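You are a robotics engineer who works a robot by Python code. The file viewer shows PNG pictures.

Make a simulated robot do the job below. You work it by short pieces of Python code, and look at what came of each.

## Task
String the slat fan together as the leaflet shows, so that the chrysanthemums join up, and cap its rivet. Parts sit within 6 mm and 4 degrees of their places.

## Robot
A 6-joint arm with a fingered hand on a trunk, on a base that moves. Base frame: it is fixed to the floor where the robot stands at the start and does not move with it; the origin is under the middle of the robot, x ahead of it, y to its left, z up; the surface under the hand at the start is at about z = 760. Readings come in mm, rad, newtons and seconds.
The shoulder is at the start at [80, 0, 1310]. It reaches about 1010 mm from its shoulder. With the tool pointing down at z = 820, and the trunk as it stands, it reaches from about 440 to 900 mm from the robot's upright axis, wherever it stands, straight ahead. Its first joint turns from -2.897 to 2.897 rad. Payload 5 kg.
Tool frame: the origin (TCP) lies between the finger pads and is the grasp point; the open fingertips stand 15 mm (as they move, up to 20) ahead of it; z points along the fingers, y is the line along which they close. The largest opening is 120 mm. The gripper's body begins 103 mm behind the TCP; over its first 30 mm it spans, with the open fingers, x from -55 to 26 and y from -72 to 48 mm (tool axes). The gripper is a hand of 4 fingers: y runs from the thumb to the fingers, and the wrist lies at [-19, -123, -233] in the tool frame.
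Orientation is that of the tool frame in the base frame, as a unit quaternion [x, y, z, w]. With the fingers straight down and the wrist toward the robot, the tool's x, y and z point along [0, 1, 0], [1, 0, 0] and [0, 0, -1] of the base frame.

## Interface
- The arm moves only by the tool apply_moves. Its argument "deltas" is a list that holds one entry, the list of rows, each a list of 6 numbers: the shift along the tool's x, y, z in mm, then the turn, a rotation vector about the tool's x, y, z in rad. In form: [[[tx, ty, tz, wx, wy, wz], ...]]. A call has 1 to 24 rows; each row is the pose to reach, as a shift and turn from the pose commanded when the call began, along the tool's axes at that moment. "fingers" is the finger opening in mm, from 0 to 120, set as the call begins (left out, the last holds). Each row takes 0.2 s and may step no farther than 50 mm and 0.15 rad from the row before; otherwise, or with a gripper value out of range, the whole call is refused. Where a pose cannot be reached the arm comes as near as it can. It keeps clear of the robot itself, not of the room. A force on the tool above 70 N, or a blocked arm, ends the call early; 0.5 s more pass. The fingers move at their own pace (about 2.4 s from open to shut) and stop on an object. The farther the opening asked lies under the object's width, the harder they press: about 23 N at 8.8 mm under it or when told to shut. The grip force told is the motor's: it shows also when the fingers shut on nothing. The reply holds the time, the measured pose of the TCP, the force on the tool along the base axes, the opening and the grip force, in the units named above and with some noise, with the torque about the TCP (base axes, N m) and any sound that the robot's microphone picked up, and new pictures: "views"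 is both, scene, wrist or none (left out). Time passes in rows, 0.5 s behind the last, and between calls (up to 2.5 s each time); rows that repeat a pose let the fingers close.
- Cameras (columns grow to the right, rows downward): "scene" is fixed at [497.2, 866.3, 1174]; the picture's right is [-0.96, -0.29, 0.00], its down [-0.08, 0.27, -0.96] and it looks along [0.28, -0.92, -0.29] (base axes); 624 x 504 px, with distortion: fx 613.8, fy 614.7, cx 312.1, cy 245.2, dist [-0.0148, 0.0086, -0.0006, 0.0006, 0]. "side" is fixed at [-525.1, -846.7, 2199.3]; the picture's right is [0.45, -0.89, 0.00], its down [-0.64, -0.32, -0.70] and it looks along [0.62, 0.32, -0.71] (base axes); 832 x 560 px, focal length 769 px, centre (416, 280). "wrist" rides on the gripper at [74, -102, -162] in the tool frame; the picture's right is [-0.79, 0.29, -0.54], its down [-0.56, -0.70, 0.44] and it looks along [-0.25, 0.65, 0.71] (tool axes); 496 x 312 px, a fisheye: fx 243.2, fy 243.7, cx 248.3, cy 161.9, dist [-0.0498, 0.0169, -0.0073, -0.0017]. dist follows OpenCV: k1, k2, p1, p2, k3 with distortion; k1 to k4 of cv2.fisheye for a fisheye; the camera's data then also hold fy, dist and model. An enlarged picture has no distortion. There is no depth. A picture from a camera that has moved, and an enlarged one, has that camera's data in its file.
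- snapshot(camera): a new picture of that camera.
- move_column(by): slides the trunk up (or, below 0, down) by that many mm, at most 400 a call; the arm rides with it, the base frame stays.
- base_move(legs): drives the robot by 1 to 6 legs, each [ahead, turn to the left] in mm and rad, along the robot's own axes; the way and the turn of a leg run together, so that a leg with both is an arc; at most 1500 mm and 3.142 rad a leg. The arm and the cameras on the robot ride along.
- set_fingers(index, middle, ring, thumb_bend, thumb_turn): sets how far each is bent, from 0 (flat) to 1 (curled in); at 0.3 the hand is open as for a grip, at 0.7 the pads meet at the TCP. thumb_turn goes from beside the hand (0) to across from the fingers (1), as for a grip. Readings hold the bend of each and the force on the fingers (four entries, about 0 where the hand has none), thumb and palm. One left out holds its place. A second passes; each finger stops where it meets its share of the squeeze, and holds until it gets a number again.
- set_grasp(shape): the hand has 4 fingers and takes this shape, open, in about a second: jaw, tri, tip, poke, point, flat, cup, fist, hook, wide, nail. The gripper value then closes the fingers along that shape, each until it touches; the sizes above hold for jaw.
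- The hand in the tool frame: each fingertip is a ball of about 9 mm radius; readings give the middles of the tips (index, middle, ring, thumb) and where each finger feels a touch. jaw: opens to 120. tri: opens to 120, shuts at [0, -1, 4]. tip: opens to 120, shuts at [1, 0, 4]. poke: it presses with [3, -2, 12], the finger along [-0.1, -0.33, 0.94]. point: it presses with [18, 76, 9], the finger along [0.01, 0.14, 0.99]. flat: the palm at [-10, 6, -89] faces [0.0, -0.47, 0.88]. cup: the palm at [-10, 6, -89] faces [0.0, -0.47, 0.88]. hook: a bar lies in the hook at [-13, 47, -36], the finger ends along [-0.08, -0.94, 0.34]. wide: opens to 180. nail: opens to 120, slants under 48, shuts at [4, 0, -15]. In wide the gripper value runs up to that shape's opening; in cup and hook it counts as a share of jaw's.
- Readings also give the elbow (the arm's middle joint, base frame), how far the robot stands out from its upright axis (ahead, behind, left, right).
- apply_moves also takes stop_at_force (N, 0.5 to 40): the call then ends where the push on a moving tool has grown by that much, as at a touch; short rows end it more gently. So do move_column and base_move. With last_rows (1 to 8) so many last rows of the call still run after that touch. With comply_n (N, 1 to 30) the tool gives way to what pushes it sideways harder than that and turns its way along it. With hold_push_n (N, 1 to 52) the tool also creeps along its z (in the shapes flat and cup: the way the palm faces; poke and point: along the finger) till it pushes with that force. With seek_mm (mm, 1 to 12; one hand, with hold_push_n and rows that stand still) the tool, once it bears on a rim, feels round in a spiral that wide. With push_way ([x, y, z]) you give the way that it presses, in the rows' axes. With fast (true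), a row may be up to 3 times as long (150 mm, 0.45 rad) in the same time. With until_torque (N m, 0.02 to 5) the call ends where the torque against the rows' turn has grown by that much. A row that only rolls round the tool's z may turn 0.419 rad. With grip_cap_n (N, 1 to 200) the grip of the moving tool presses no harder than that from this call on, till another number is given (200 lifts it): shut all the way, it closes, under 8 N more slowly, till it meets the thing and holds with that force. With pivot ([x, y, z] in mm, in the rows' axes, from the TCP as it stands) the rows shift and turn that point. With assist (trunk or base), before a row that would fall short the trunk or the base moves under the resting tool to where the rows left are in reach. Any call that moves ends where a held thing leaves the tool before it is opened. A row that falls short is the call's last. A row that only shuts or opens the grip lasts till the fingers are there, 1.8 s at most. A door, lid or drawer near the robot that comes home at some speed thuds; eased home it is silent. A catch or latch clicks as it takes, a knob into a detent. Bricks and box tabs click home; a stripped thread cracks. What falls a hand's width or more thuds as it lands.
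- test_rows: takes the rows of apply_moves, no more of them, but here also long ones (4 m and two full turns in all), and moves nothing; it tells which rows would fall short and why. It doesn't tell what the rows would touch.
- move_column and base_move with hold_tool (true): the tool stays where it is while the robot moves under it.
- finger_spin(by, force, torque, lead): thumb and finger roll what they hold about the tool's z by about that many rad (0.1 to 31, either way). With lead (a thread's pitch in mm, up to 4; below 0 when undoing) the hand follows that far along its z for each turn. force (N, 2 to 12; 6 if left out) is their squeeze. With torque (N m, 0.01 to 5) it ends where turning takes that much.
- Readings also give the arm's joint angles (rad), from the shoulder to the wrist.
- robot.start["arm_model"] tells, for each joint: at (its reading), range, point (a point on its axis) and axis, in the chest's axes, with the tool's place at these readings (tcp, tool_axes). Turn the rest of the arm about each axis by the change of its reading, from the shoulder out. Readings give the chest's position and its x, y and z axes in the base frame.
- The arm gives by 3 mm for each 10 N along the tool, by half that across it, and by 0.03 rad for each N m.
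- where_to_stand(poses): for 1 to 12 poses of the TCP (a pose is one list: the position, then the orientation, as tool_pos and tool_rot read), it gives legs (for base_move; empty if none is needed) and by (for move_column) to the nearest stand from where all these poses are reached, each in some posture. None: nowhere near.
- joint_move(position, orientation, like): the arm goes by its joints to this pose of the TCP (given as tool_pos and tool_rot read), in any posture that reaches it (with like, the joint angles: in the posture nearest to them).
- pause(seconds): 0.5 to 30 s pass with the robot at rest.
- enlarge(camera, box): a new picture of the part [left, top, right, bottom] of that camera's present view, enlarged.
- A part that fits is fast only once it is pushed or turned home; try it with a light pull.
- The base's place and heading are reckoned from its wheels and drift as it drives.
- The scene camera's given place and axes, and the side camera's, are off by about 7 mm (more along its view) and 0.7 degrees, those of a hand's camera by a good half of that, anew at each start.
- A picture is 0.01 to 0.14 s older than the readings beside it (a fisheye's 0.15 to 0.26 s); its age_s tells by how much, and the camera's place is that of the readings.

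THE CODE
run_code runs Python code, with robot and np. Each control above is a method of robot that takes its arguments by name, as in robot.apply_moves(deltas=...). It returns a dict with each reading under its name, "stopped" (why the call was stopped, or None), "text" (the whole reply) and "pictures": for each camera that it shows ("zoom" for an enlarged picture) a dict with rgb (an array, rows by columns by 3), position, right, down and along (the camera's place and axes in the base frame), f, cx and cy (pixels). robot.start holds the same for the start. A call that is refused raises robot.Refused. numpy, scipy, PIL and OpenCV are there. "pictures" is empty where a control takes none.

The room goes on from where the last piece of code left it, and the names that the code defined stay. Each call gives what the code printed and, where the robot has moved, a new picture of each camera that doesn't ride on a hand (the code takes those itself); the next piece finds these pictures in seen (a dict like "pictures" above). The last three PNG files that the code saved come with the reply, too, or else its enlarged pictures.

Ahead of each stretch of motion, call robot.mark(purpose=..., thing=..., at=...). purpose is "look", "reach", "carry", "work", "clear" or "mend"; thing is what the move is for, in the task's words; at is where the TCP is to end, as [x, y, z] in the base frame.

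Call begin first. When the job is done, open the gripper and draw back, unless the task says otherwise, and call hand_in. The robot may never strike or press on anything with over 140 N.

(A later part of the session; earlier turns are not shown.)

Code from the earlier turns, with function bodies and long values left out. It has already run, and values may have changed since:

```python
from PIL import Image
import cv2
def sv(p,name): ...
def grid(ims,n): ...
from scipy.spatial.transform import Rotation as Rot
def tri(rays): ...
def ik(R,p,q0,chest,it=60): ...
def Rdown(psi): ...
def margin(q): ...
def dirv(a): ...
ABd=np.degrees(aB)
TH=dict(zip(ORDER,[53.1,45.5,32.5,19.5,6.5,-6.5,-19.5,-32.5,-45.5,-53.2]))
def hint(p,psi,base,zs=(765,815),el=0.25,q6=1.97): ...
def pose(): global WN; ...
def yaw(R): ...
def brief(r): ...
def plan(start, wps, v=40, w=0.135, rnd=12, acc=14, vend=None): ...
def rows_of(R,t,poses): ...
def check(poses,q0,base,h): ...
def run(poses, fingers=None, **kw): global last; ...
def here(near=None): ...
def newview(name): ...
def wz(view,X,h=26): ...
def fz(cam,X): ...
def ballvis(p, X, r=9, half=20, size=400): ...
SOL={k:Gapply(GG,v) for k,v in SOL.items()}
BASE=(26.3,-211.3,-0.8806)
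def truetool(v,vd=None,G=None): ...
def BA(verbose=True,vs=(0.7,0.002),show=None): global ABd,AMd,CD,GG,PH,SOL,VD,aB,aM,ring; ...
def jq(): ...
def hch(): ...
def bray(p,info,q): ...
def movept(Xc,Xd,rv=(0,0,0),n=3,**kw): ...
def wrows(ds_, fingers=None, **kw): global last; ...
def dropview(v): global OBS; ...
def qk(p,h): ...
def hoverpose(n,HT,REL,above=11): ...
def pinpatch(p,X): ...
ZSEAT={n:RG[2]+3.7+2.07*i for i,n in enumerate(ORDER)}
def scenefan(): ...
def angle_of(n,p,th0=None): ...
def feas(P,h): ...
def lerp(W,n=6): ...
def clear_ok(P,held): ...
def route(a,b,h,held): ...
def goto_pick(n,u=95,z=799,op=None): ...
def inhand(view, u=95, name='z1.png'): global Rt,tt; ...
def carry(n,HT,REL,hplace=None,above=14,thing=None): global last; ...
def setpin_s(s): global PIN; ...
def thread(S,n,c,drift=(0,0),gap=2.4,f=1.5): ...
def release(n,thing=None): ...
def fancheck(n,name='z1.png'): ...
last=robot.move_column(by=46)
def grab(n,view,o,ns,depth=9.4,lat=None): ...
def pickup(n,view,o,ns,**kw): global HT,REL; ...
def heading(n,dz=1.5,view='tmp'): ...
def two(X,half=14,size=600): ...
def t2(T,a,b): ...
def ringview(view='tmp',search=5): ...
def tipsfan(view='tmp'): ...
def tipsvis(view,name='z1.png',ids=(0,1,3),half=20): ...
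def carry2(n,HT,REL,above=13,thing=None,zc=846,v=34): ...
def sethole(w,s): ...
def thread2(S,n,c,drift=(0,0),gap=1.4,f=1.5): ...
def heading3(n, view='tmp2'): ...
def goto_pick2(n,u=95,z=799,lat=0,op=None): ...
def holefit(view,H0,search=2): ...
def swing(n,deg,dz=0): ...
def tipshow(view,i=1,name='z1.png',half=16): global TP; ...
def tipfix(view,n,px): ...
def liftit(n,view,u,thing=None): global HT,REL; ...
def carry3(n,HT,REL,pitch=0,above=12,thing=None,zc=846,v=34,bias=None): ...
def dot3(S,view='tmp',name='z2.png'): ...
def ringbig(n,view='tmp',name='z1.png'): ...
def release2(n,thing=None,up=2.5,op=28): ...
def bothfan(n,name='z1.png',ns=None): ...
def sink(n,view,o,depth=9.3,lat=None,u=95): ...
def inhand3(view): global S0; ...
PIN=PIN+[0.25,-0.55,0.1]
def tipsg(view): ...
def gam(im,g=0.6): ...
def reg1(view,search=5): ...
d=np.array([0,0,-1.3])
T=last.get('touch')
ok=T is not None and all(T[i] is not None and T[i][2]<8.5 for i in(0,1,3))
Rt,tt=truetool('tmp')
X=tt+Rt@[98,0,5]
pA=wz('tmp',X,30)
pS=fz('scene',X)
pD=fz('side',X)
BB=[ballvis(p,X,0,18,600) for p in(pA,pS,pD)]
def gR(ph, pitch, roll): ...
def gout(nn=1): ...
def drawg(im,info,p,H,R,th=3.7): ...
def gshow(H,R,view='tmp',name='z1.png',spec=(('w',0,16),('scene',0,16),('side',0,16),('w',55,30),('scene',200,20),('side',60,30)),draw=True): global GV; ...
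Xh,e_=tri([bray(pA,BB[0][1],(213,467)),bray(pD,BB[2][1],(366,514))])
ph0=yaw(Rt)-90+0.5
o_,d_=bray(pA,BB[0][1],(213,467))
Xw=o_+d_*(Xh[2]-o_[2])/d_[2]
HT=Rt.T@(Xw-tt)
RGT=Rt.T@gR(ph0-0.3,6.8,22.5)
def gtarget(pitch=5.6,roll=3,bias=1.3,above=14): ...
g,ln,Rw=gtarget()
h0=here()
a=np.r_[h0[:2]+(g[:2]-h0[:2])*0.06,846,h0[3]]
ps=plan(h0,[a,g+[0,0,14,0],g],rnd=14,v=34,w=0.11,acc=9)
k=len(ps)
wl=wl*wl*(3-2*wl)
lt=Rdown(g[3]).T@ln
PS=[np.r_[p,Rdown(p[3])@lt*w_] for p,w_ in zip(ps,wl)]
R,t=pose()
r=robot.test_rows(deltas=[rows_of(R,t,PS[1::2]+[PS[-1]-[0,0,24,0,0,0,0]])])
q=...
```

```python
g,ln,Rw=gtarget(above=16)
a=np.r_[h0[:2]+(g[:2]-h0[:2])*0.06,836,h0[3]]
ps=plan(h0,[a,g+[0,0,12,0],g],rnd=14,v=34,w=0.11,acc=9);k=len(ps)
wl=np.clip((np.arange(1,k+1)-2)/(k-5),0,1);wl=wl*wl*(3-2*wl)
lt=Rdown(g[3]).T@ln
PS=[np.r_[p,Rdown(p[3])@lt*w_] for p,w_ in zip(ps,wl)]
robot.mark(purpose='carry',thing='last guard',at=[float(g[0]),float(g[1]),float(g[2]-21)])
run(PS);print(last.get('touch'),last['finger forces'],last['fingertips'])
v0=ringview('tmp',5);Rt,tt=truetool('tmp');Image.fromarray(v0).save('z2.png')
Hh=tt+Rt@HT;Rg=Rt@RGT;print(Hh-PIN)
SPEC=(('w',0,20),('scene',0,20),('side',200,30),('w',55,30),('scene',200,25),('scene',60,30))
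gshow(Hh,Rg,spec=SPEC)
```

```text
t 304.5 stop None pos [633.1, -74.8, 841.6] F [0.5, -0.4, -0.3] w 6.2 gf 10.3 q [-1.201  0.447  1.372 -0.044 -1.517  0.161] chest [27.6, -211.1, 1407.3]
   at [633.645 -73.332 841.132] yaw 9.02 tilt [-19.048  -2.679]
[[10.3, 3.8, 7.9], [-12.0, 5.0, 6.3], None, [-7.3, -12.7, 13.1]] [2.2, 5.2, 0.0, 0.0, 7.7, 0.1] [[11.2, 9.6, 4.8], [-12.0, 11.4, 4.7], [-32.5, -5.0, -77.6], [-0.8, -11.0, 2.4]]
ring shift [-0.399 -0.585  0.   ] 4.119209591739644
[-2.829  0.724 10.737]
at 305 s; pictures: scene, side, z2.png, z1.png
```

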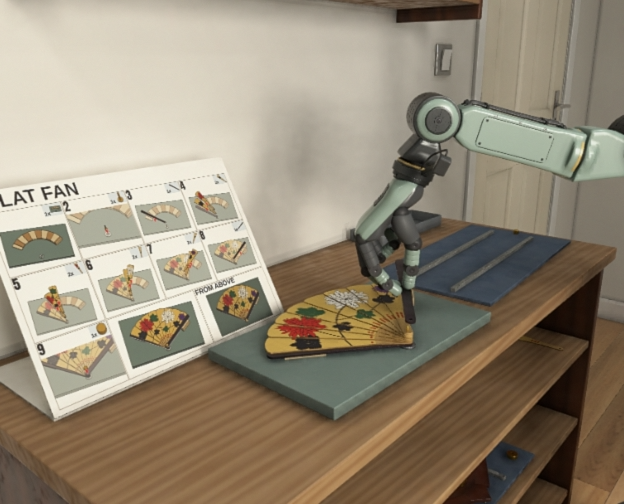

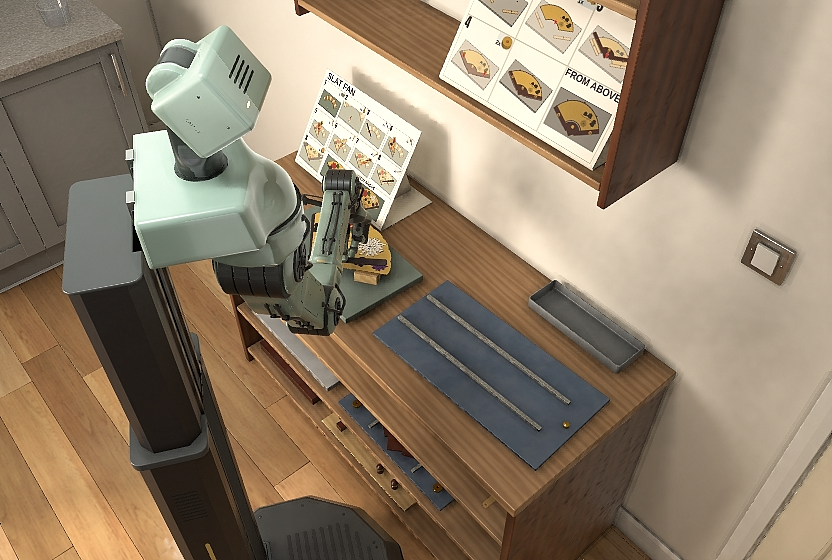

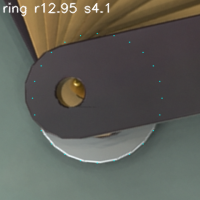

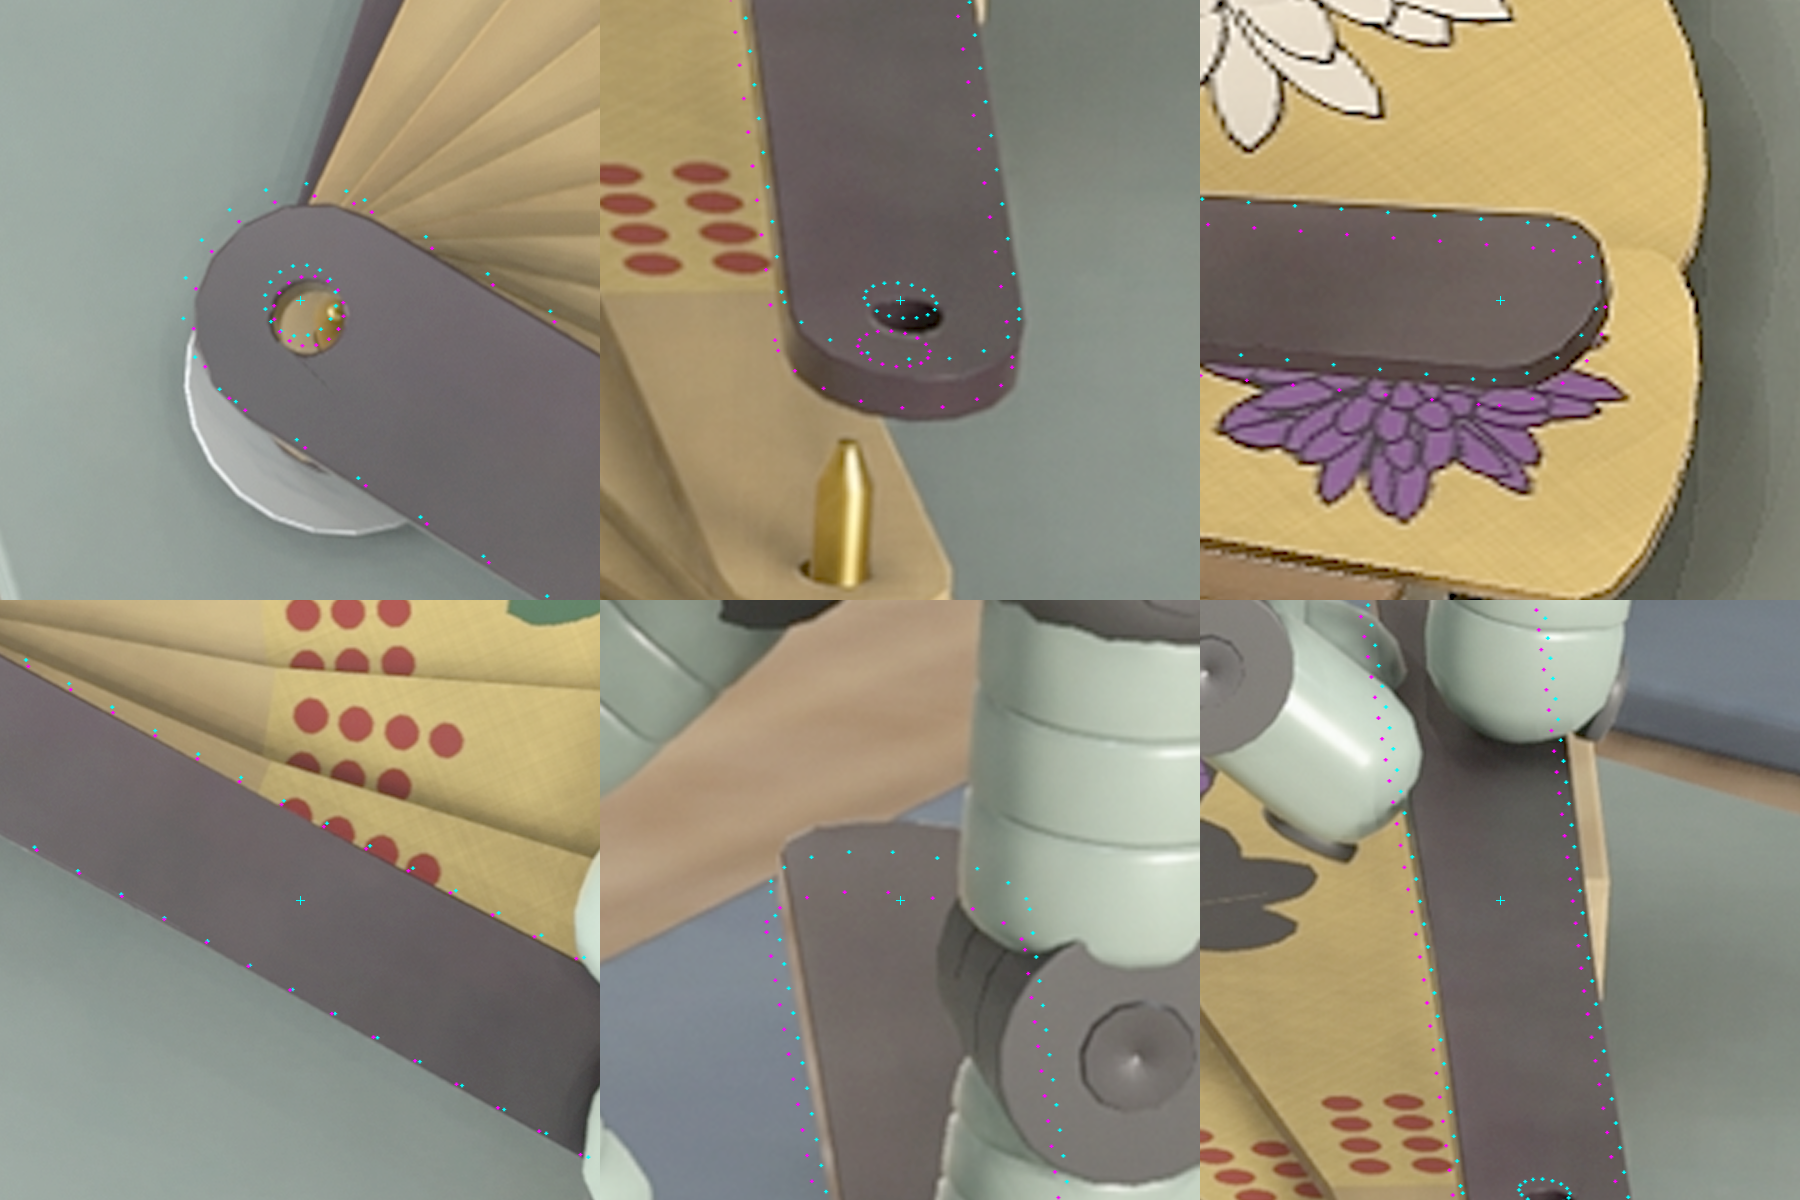

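```python
def g2(w,s): 
    X,e=tri([bray(*GV[0],w),bray(*GV[1],s)]);return X,e[0]
Hh,e1_=g2((308,317),(307,315));Pn,e2_=g2((333,313),(248,441));print(Hh-Pn,e1_,e2_,Pn-PIN)
HT=Rt.T@(Hh-tt);print(HT)
def ypr(R):
    a=Rot.from_matrix(R).as_euler('ZYX',degrees=True);return a[0]-ABd,-a[1],a[2]
print(ypr(Rg))
Rg2=gR(ABd+ypr(Rg)[0]+0.1,ypr(Rg)[1]+1.0,ypr(Rg)[2])
gshow(Hh,Rg2,spec=SPEC)
```

```text
[-2.873 -0.393  9.451] 0.06863220785605668 0.4137606374514237 [-0.331  0.141 -0.15 ]
[96.79  -5.087 21.173]
(np.float64(-51.558174201887624), np.float64(5.918959237322972), np.float64(2.9213222604113445))
at 305 s; pictures: z1.png
```

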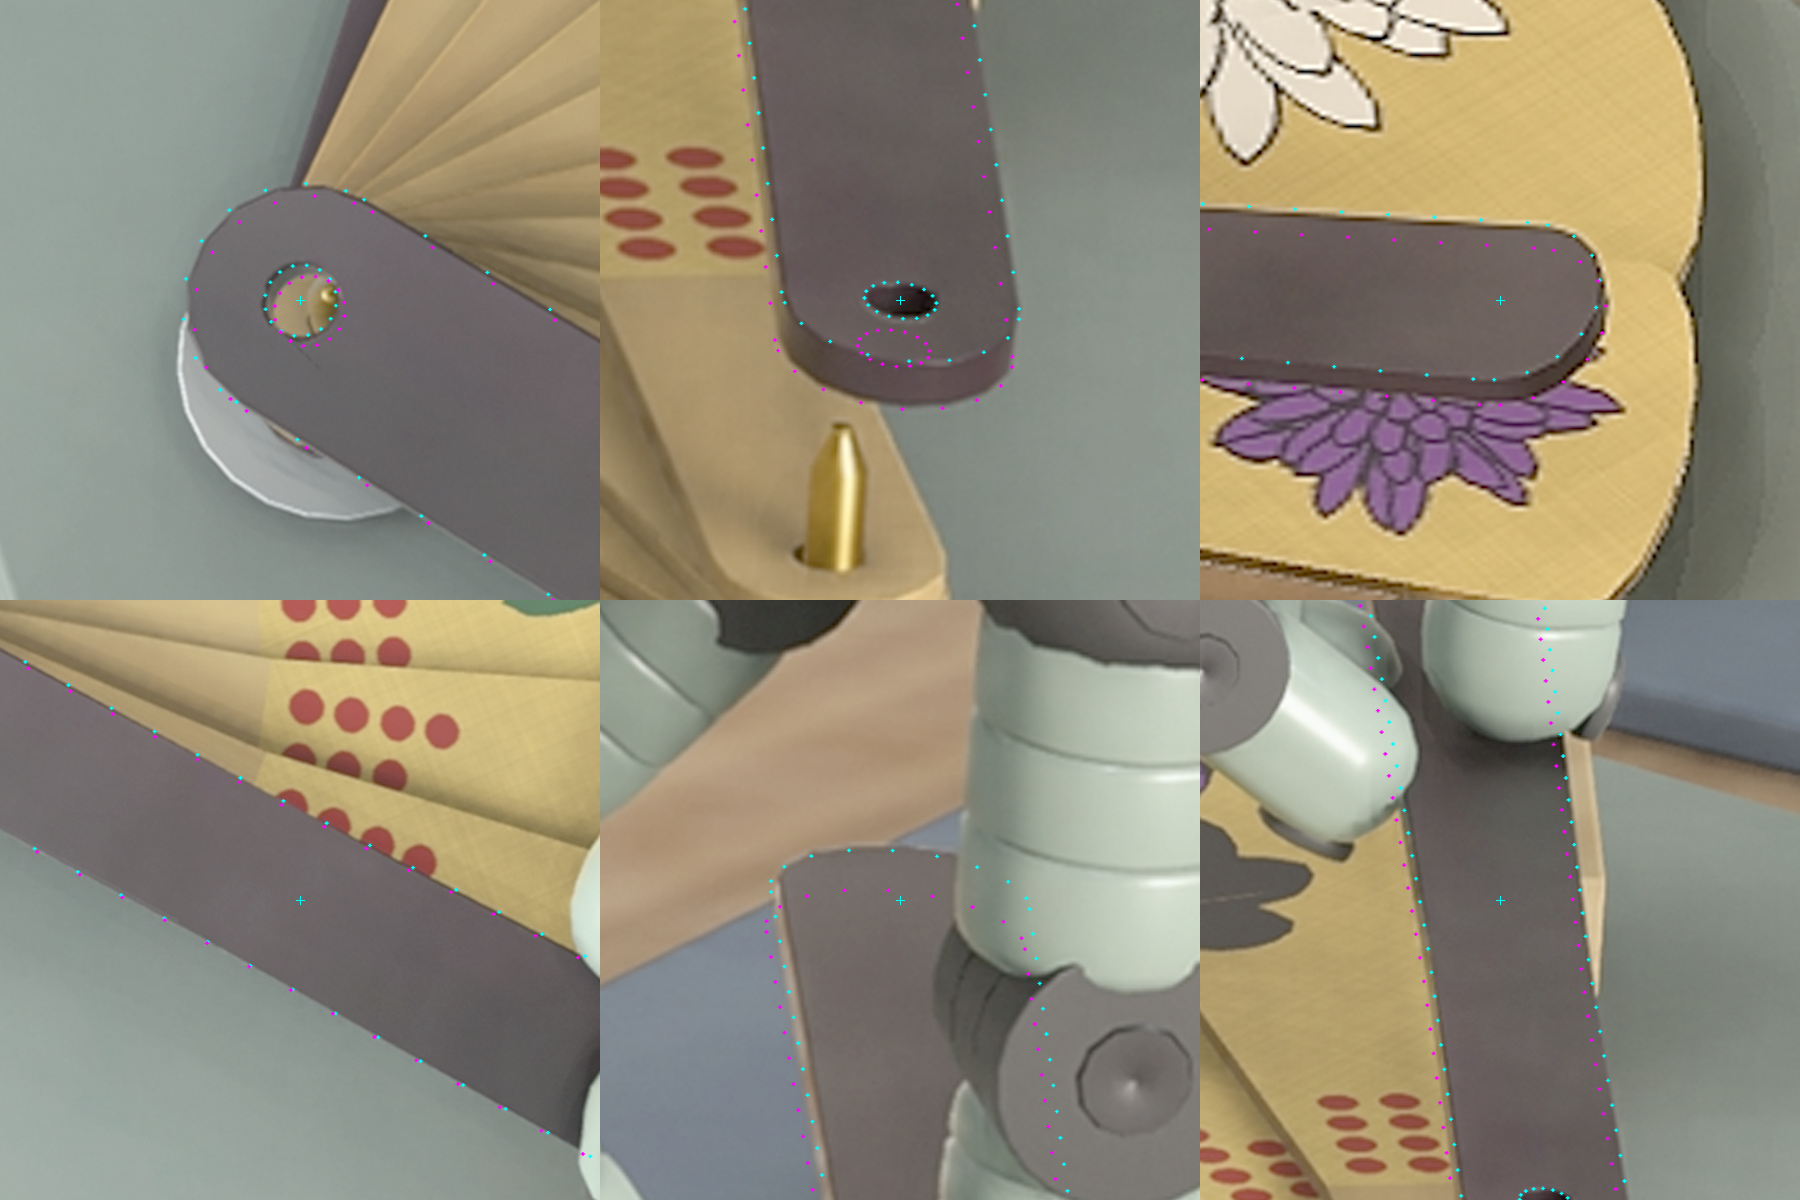

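```python
RGT=Rt.T@Rg2
R,t=pose();Hc_=t+R@HT;thw=ABd-51.6
rv=-np.radians(1.5)*dirv(thw-90)+[0,0,np.radians(-0.2)]
movept(Hc_,Hc_+[2.7,0.4,-3.3],rv,3,hold=0)
print(last.get('touch'))
def gsurvey(spec=None):
    global Rt,tt,Hh,Rg
    v0=ringview('tmp',4);Rt,tt=truetool('tmp');Hh=tt+Rt@HT;Rg=Rt@RGT;print('model hole-pin',Hh-PIN,ypr(Rg))
    gshow(Hh,Rg,spec=spec or (('w',0,12),('scene',0,12),('side',200,30),('w',55,30),('scene',200,25),('scene',60,30)))
gsurvey()
```

```text
t 305.4 stop None pos [635.8, -75.4, 837.0] F [-0.5, 0.4, -0.4] w 6.2 gf 10.0 q [-1.187  0.447  1.353 -0.016 -1.497  0.161] chest [27.7, -211.0, 1407.3]
   at [635.711 -75.251 836.336] yaw 8.97 tilt [-19.381  -1.134]
[[9.8, 3.7, 8.3], [-12.4, 5.6, 7.0], None, [-7.6, -12.4, 13.4]]
ring shift [-1.401 -0.118  0.   ] 5.19985522542813
model hole-pin [-1.284 -1.025  7.019] (np.float64(-52.031896056459516), np.float64(5.4464348463741), np.float64(2.8720666517669757))
at 305 s; pictures: scene, side, z1.png
```

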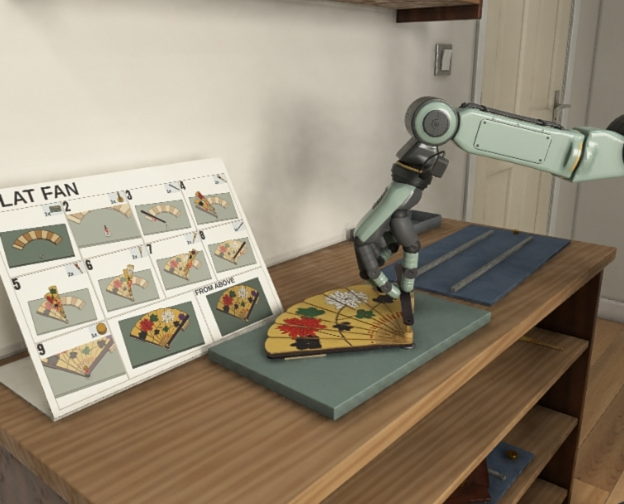

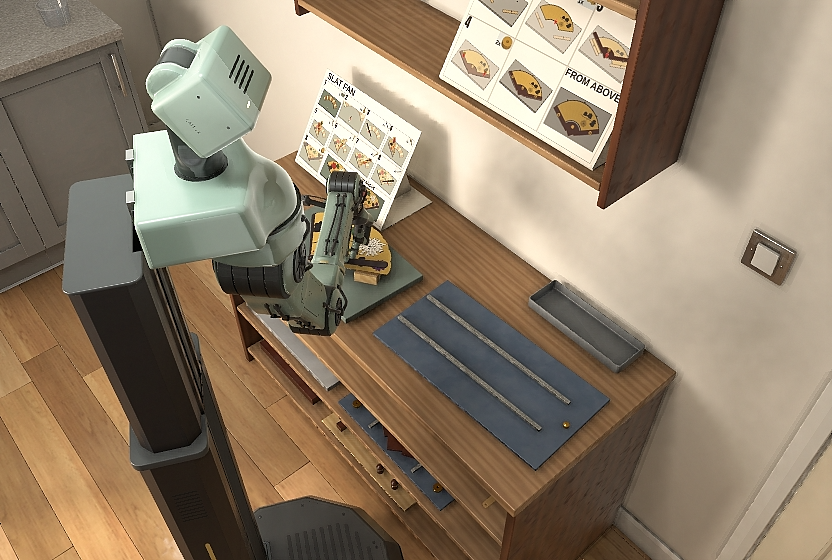

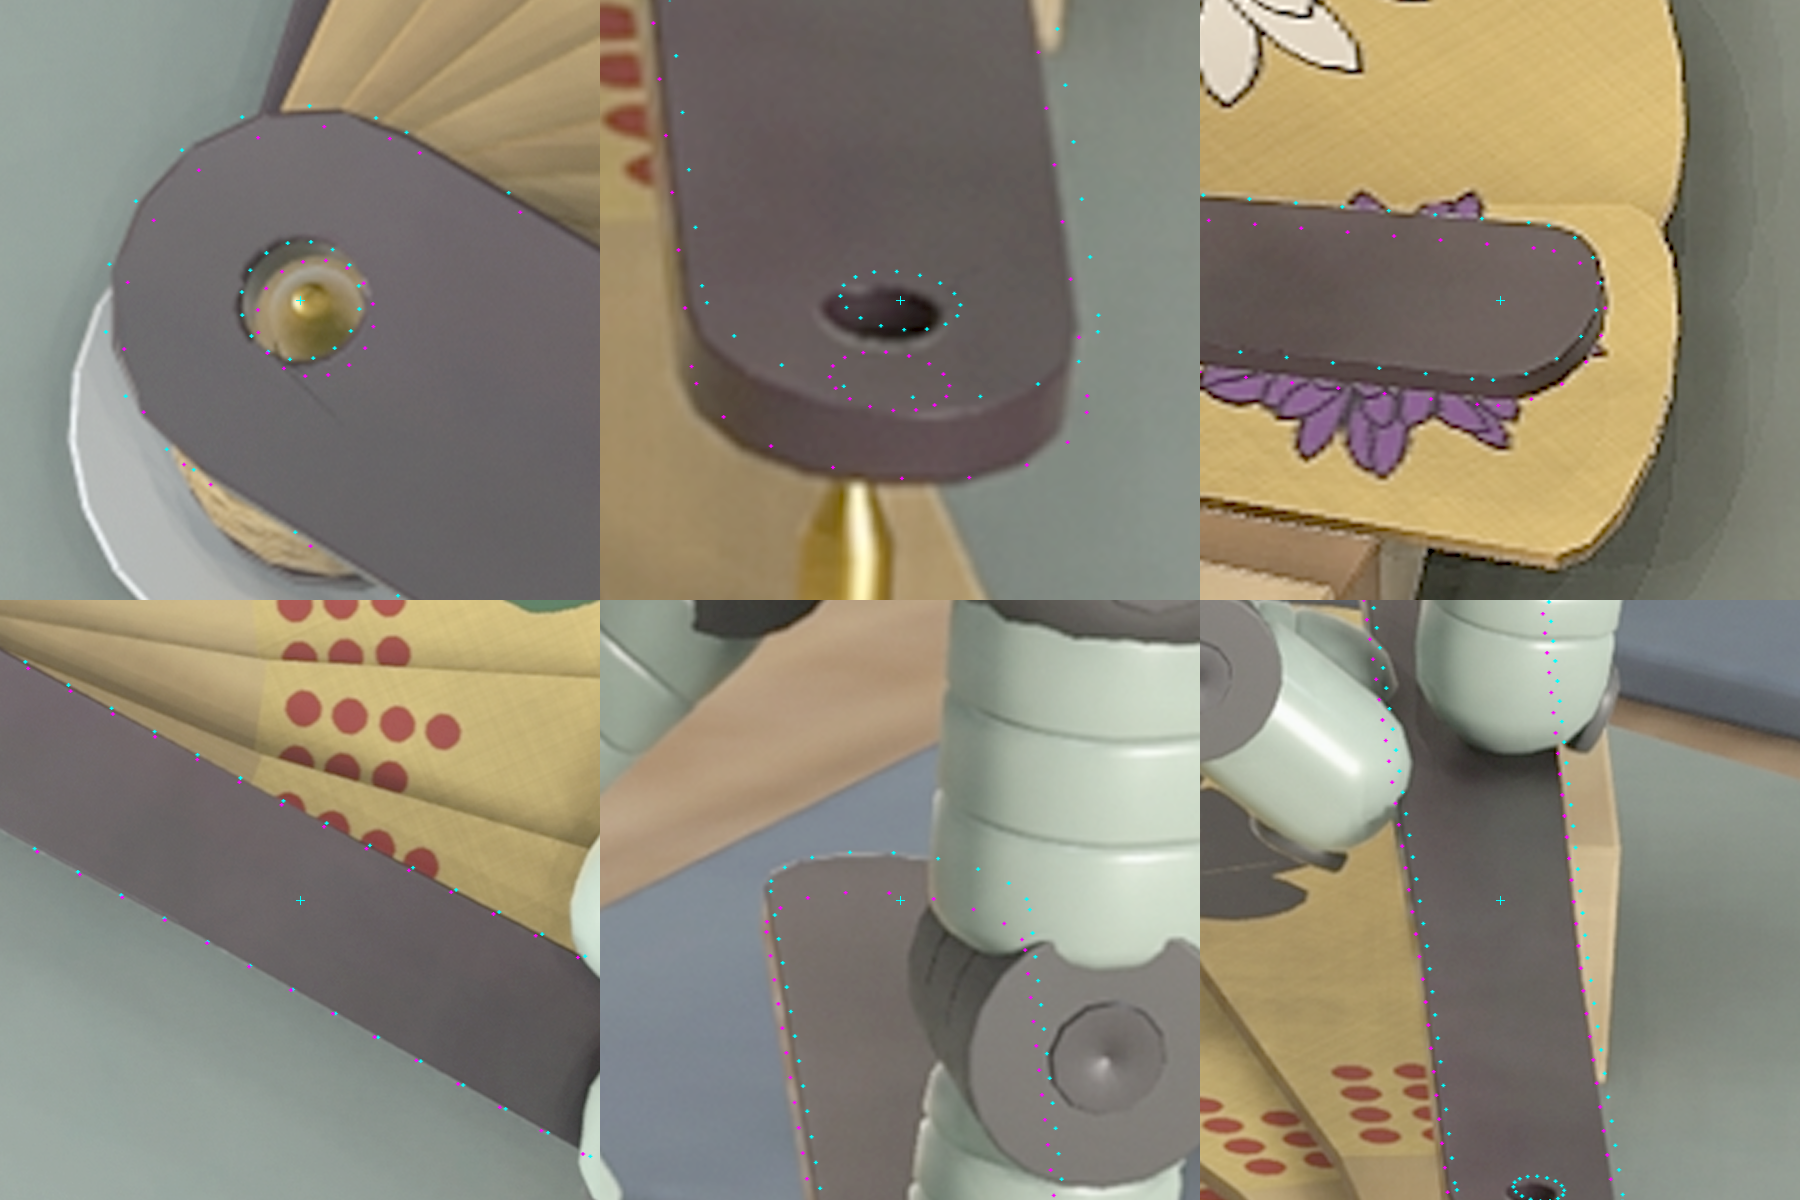

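```python
c=np.array([0.9,0.3,0]);dr=np.array([0.3,0,0]);dz=11.2
wrows([c+dr*z/dz+[0,0,-z] for z in(1.5,4,7,9.7,dz)],stop_at_force=1.5);print(last.get('touch'))
gsurvey((('w',0,14),('scene',0,14),('side',185,35),('w',55,30),('scene',200,25),('scene',75,35)))
```

```text
t 306.7 stop None pos [636.3, -75.3, 827.0] F [0.1, 0.7, -0.3] w 6.4 gf 9.5 q [-1.187  0.449  1.321 -0.017 -1.466  0.161] chest [27.7, -211.0, 1407.3]
   at [636.546 -74.658 826.608] moved [ 0.835  0.592 -9.728] yaw 9.07 tilt [-19.378  -1.24 ] None [2.0, 5.7, 0.0, 0.0, 8.0, 0.0]
[[9.8, 2.4, 8.3], [-12.4, 4.4, 6.8], None, [-6.9, -13.3, 12.6]]
ring shift [-0.033 -0.503  0.   ] 5.812636889814048
model hole-pin [ 0.711 -0.894 -2.82 ] (np.float64(-51.904405669237505), np.float64(5.512280600946554), np.float64(2.8591945480673817))
at 307 s; pictures: scene, side, z1.png
```

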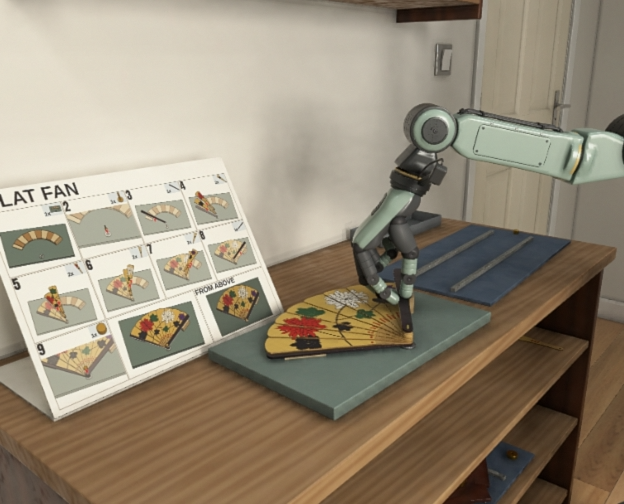

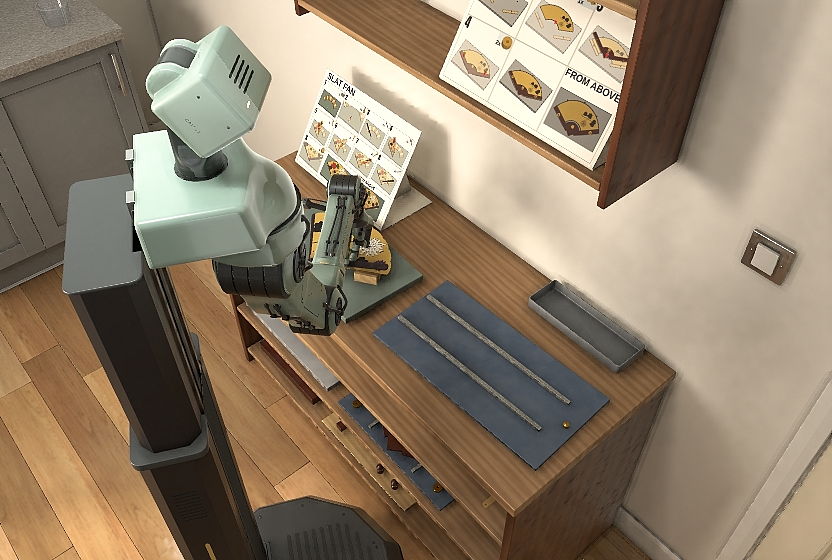

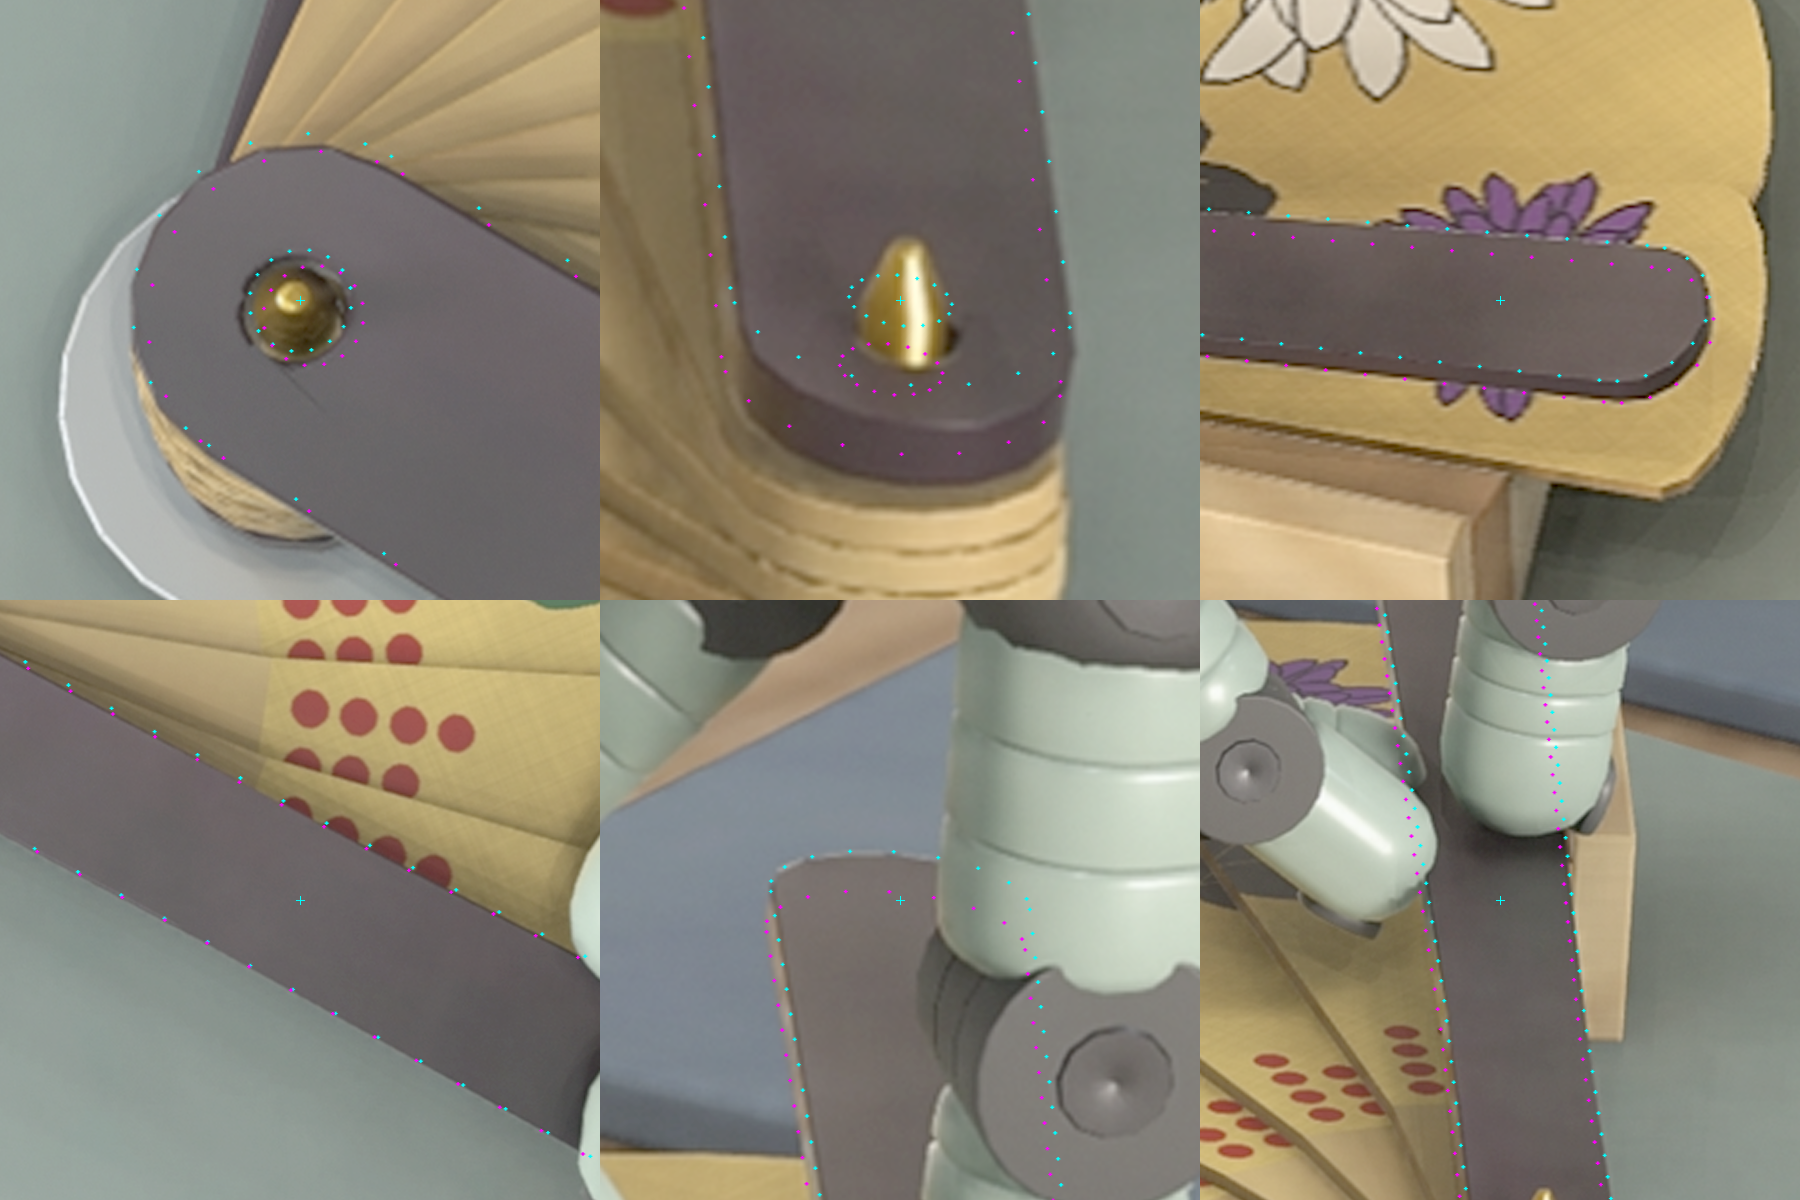

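```python
R,t=pose();robot.mark(purpose='clear',thing='last guard',at=[float(t[0]),float(t[1]),float(t[2]+30)])
wrows([(0,0,-0.3),(0,0,-0.3),(0,0,0.5),(0,0,1.5)],fingers=18);print(last['fingertips'],last.get('touch'),last.get('sounds'),last['text'][-300:])
v0=ringview('tmp',4)
Hs=np.r_[PIN[:2],ZSEAT['g2']]
gshow(Hs,gR(ABd+TH['g2'],0,0),spec=(('w',0,14),('scene',0,14),('side',185,35),('w',55,30),('scene',170,35),('scene',75,35)))
```

```text
t 308.6 stop None pos [637.0, -74.2, 827.4] F [0.0, 0.4, 0.4] w 18.0 gf 0.1 q [-1.187  0.449  1.323 -0.017 -1.47   0.162] chest [27.6, -211.0, 1407.3]
   at [636.509 -74.354 828.017] moved [-0.036  0.304  1.409] yaw 8.92 tilt [-19.293  -1.215] None [0.0, 0.0, 0.0, 0.0, 0.1, 0.0]
[[12.0, 17.2, 5.2], [-10.7, 17.5, 4.0], [-33.3, -7.7, -66.4], [-0.5, -19.0, 3.4]] None None  turn about the tool's z of: [1.396, -1.222]
trunk travel left (down, up): [-689.0, 151.0]
robot x, y, heading: [25.6, -214.6, -0.88]
stands out: [371.0, 296.0, 635.0, 338.0]
chest position: [27.6, -211.0, 1407.3]
chest axes: [[0.6364, -0.7714, 0.0], [0.7714, 0.6364, -0.0002], [0.0002, 0.0001, 1.0]]
ring shift [-0.559 -1.346  0.   ] 5.152061973717679
at 309 s; pictures: scene, side, z1.png
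```

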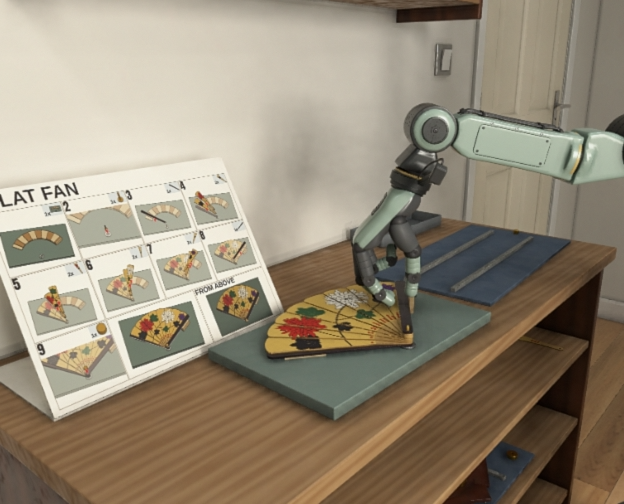

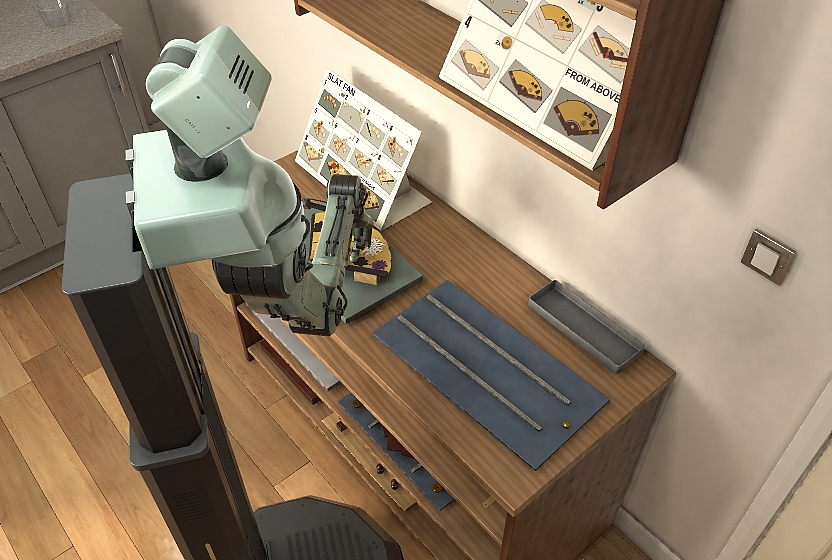

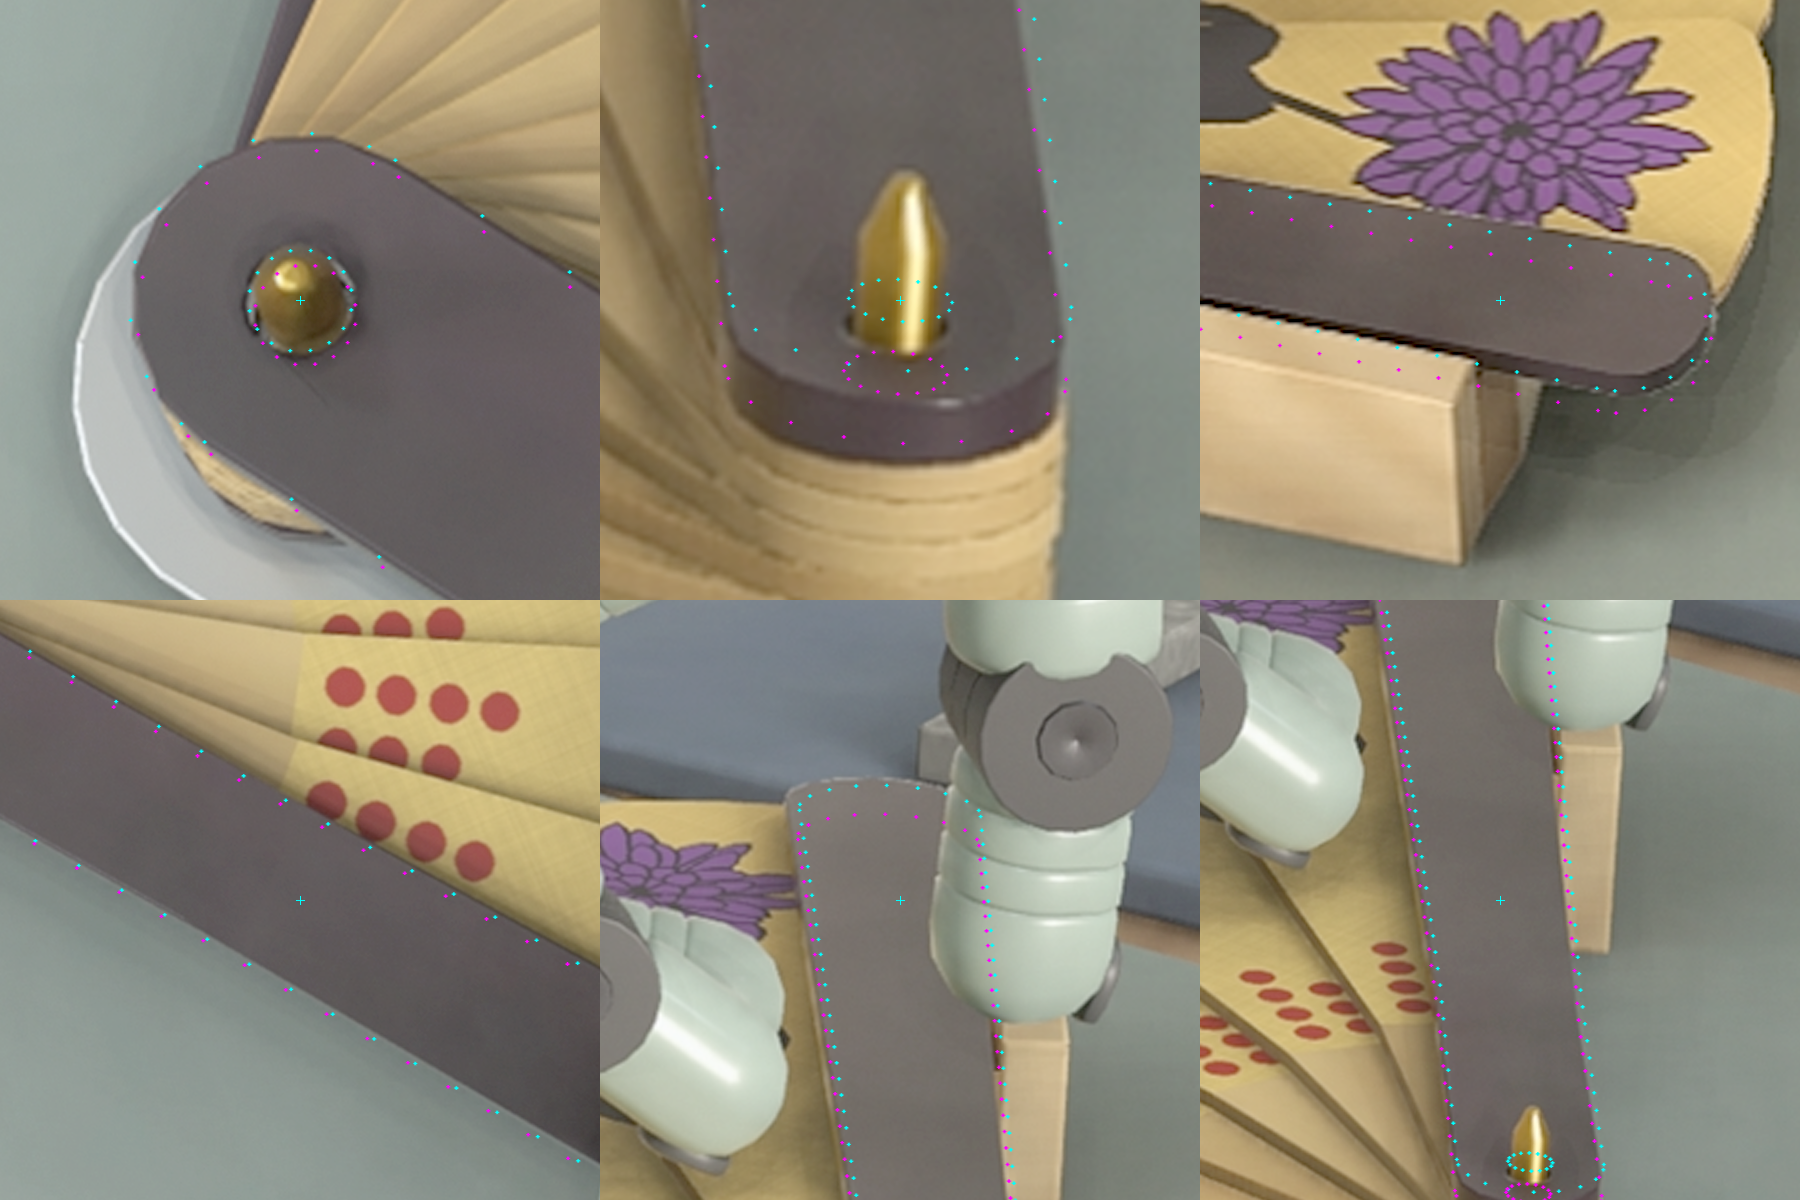

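```python
C0=np.array(SOL['cap0']);print(C0)
Xc=C0-[0,0,5]
PC=[fz('scene',Xc),fz('side',Xc)];BC=[ballvis(p,Xc,0,15,750) for p in PC]
Image.fromarray(grid([gam(b[0],0.8) for b in BC],2)).save('z1.png')
for psi in(-20,-10,0,10,20,30):
    print(psi,hint(Xc,psi,BASE,zs=(760,800)),hint(PIN,psi,BASE,zs=(795,840)),qk(np.r_[Xc[:2],765,psi],hch()),qk(np.r_[PIN[:2],805,psi],hch()))
print(robot.start.keys())
```

```text
[ 421.473 -730.055  779.313]
-20 (1100, 1550) (1160, 1550) [1.13 1.14] [1.12 1.34]
-10 (1120, 1540) (1140, 1550) [1.05 1.22] [1.18 1.26]
0 (1140, 1520) (1120, 1550) [0.97 1.3 ] [1.23 1.18]
10 (1170, 1490) (1110, 1550) [0.86 1.37] [1.25 1.12]
20 (1200, 1470) (1100, 1550) [0.74 1.44] [1.26 1.09]
30 (1240, 1440) (1100, 1550) [0.6  1.49] [1.25 1.08]
dict_keys(['stopped', 'text', 'time', 'tool_pos', 'tool_rot', 'wrist_force', 'wrist_torque', 'gripper_width', 'gripper_force', 'shape', 'bend', 'finger forces', 'fingertips', 'joint angles', 'elbow', 'trunk travel left (down, up)', 'robot x, y, heading', 'stands out', 'chest position', 'chest axes', 'pictures', 'arm_model'])
at 309 s; pictures: z1.png
```

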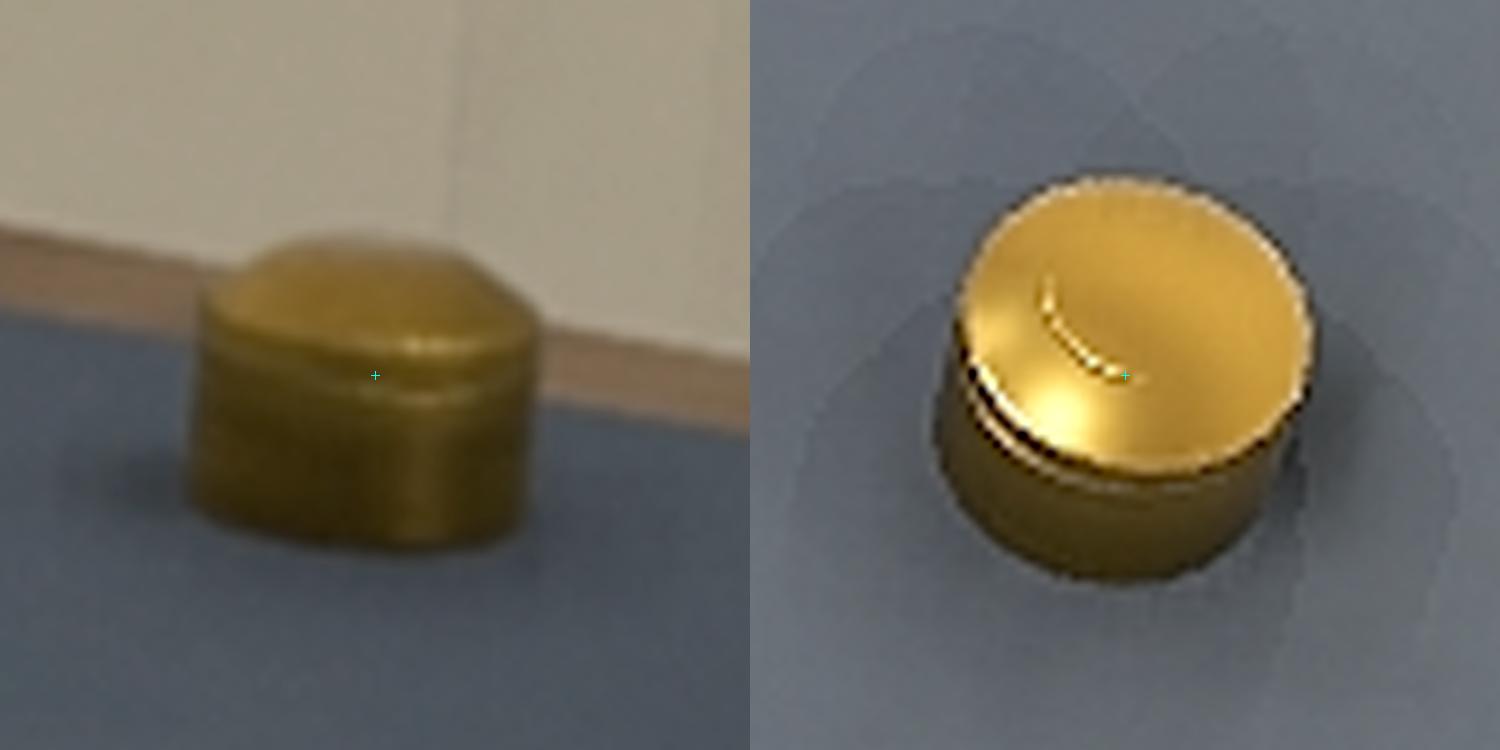

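```python
CR,e_=tri([bray(PC[0],BC[0][1],(372,312)),bray(PC[1],BC[1][1],(387,326))]);print('rim centre',CR,e_)
CB,e_=tri([bray(PC[0],BC[0][1],(359,510)),bray(PC[1],BC[1][1],(362,452))]);print('base centre',CB,e_)
R,t=pose();z=R[:,2];ax=np.cross([0,0,-1.],z);ln=ax/np.linalg.norm(ax)*np.arcsin(np.linalg.norm(ax))
ps0=yaw(Rot.from_rotvec(-ln).as_matrix()@R)
PSI=5.
g=np.r_[CR[:2],803,PSI]
dirn=(g[:2]-t[:2])/np.linalg.norm(g[:2]-t[:2])
PS=[np.r_[t+np.r_[dirn*s,dz],ps0,ln*k] for s,dz,k in((0,6,1),(2,18,.85),(10,30,.55),(22,37,.25),(30,39,.1))]
run(PS)
last=robot.set_grasp(shape='nail');brief(last);print(last['fingertips'],last['gripper_width'])
h0=here()
robot.mark(purpose='reach',thing='rivet cap',at=[float(CR[0]),float(CR[1]),768.])
ps=plan(h0,[g+[0,0,22,0],g],rnd=14);c=check(ps,jq(),BASE,hch());print(len(ps),c)
print(np.round(ps,0))
```

```text
rim centre [ 421.911 -729.919  777.001] [np.float64(0.11473655282860434), np.float64(0.1147365528285851)]
base centre [ 421.644 -730.355  768.633] [np.float64(0.013934909239924425), np.float64(0.013934909240024456)]
t 310.1 stop None pos [629.2, -105.1, 867.5] F [0.1, -0.4, 0.4] w 18.1 gf 0.0 q [-1.168  0.223  1.712 -0.072 -1.326  0.131] chest [27.5, -211.0, 1407.3]
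   at [ 628.281 -104.125  865.716] yaw 8.78 tilt [-1.981  0.174]
t 311.0 stop None pos [629.1, -104.6, 867.4] F [0.4, 0.6, -0.5] w 110.7 gf 0.2 q [-1.169  0.223  1.71  -0.072 -1.328  0.131] chest [27.5, -211.1, 1407.3]
[[0.5, 65.8, 4.4], [-11.8, -6.0, -50.5], [-32.5, -8.7, -64.8], [0.1, -67.9, 2.4]] 110.7
20 {'margin': np.float64(0.51), 'elbow': np.float64(1.25), 'err': np.float64(0.0), 'q': array([ 0.259,  0.4  ,  0.   ,  1.251,  0.609, -1.432, -1.246])}
[[ 624. -114.  867.    9.]
 [ 617. -136.  866.    9.]
 [ 606. -170.  863.    8.]
 [ 594. -207.  861.    8.]
 [ 582. -243.  858.    8.]
 [ 570. -280.  856.    8.]
 [ 558. -316.  853.    7.]
 [ 546. -353.  851.    7.]
 [ 534. -389.  848.    7.]
 [ 522. -426.  846.    7.]
 [ 510. -462.  843.    7.]
 [ 498. -499.  841.    6.]
 [ 486. -535.  838.    6.]
 [ 474. -571.  836.    6.]
 [ 462. -608.  833.    6.]
 [ 450. -644.  831.    6.]
 [ 438. -681.  828.    5.]
 [ 427. -715.  826.    5.]
 [ 422. -730.  813.    5.]
 [ 422. -730.  803.    5.]]
at 311 s; pictures: scene, side
```

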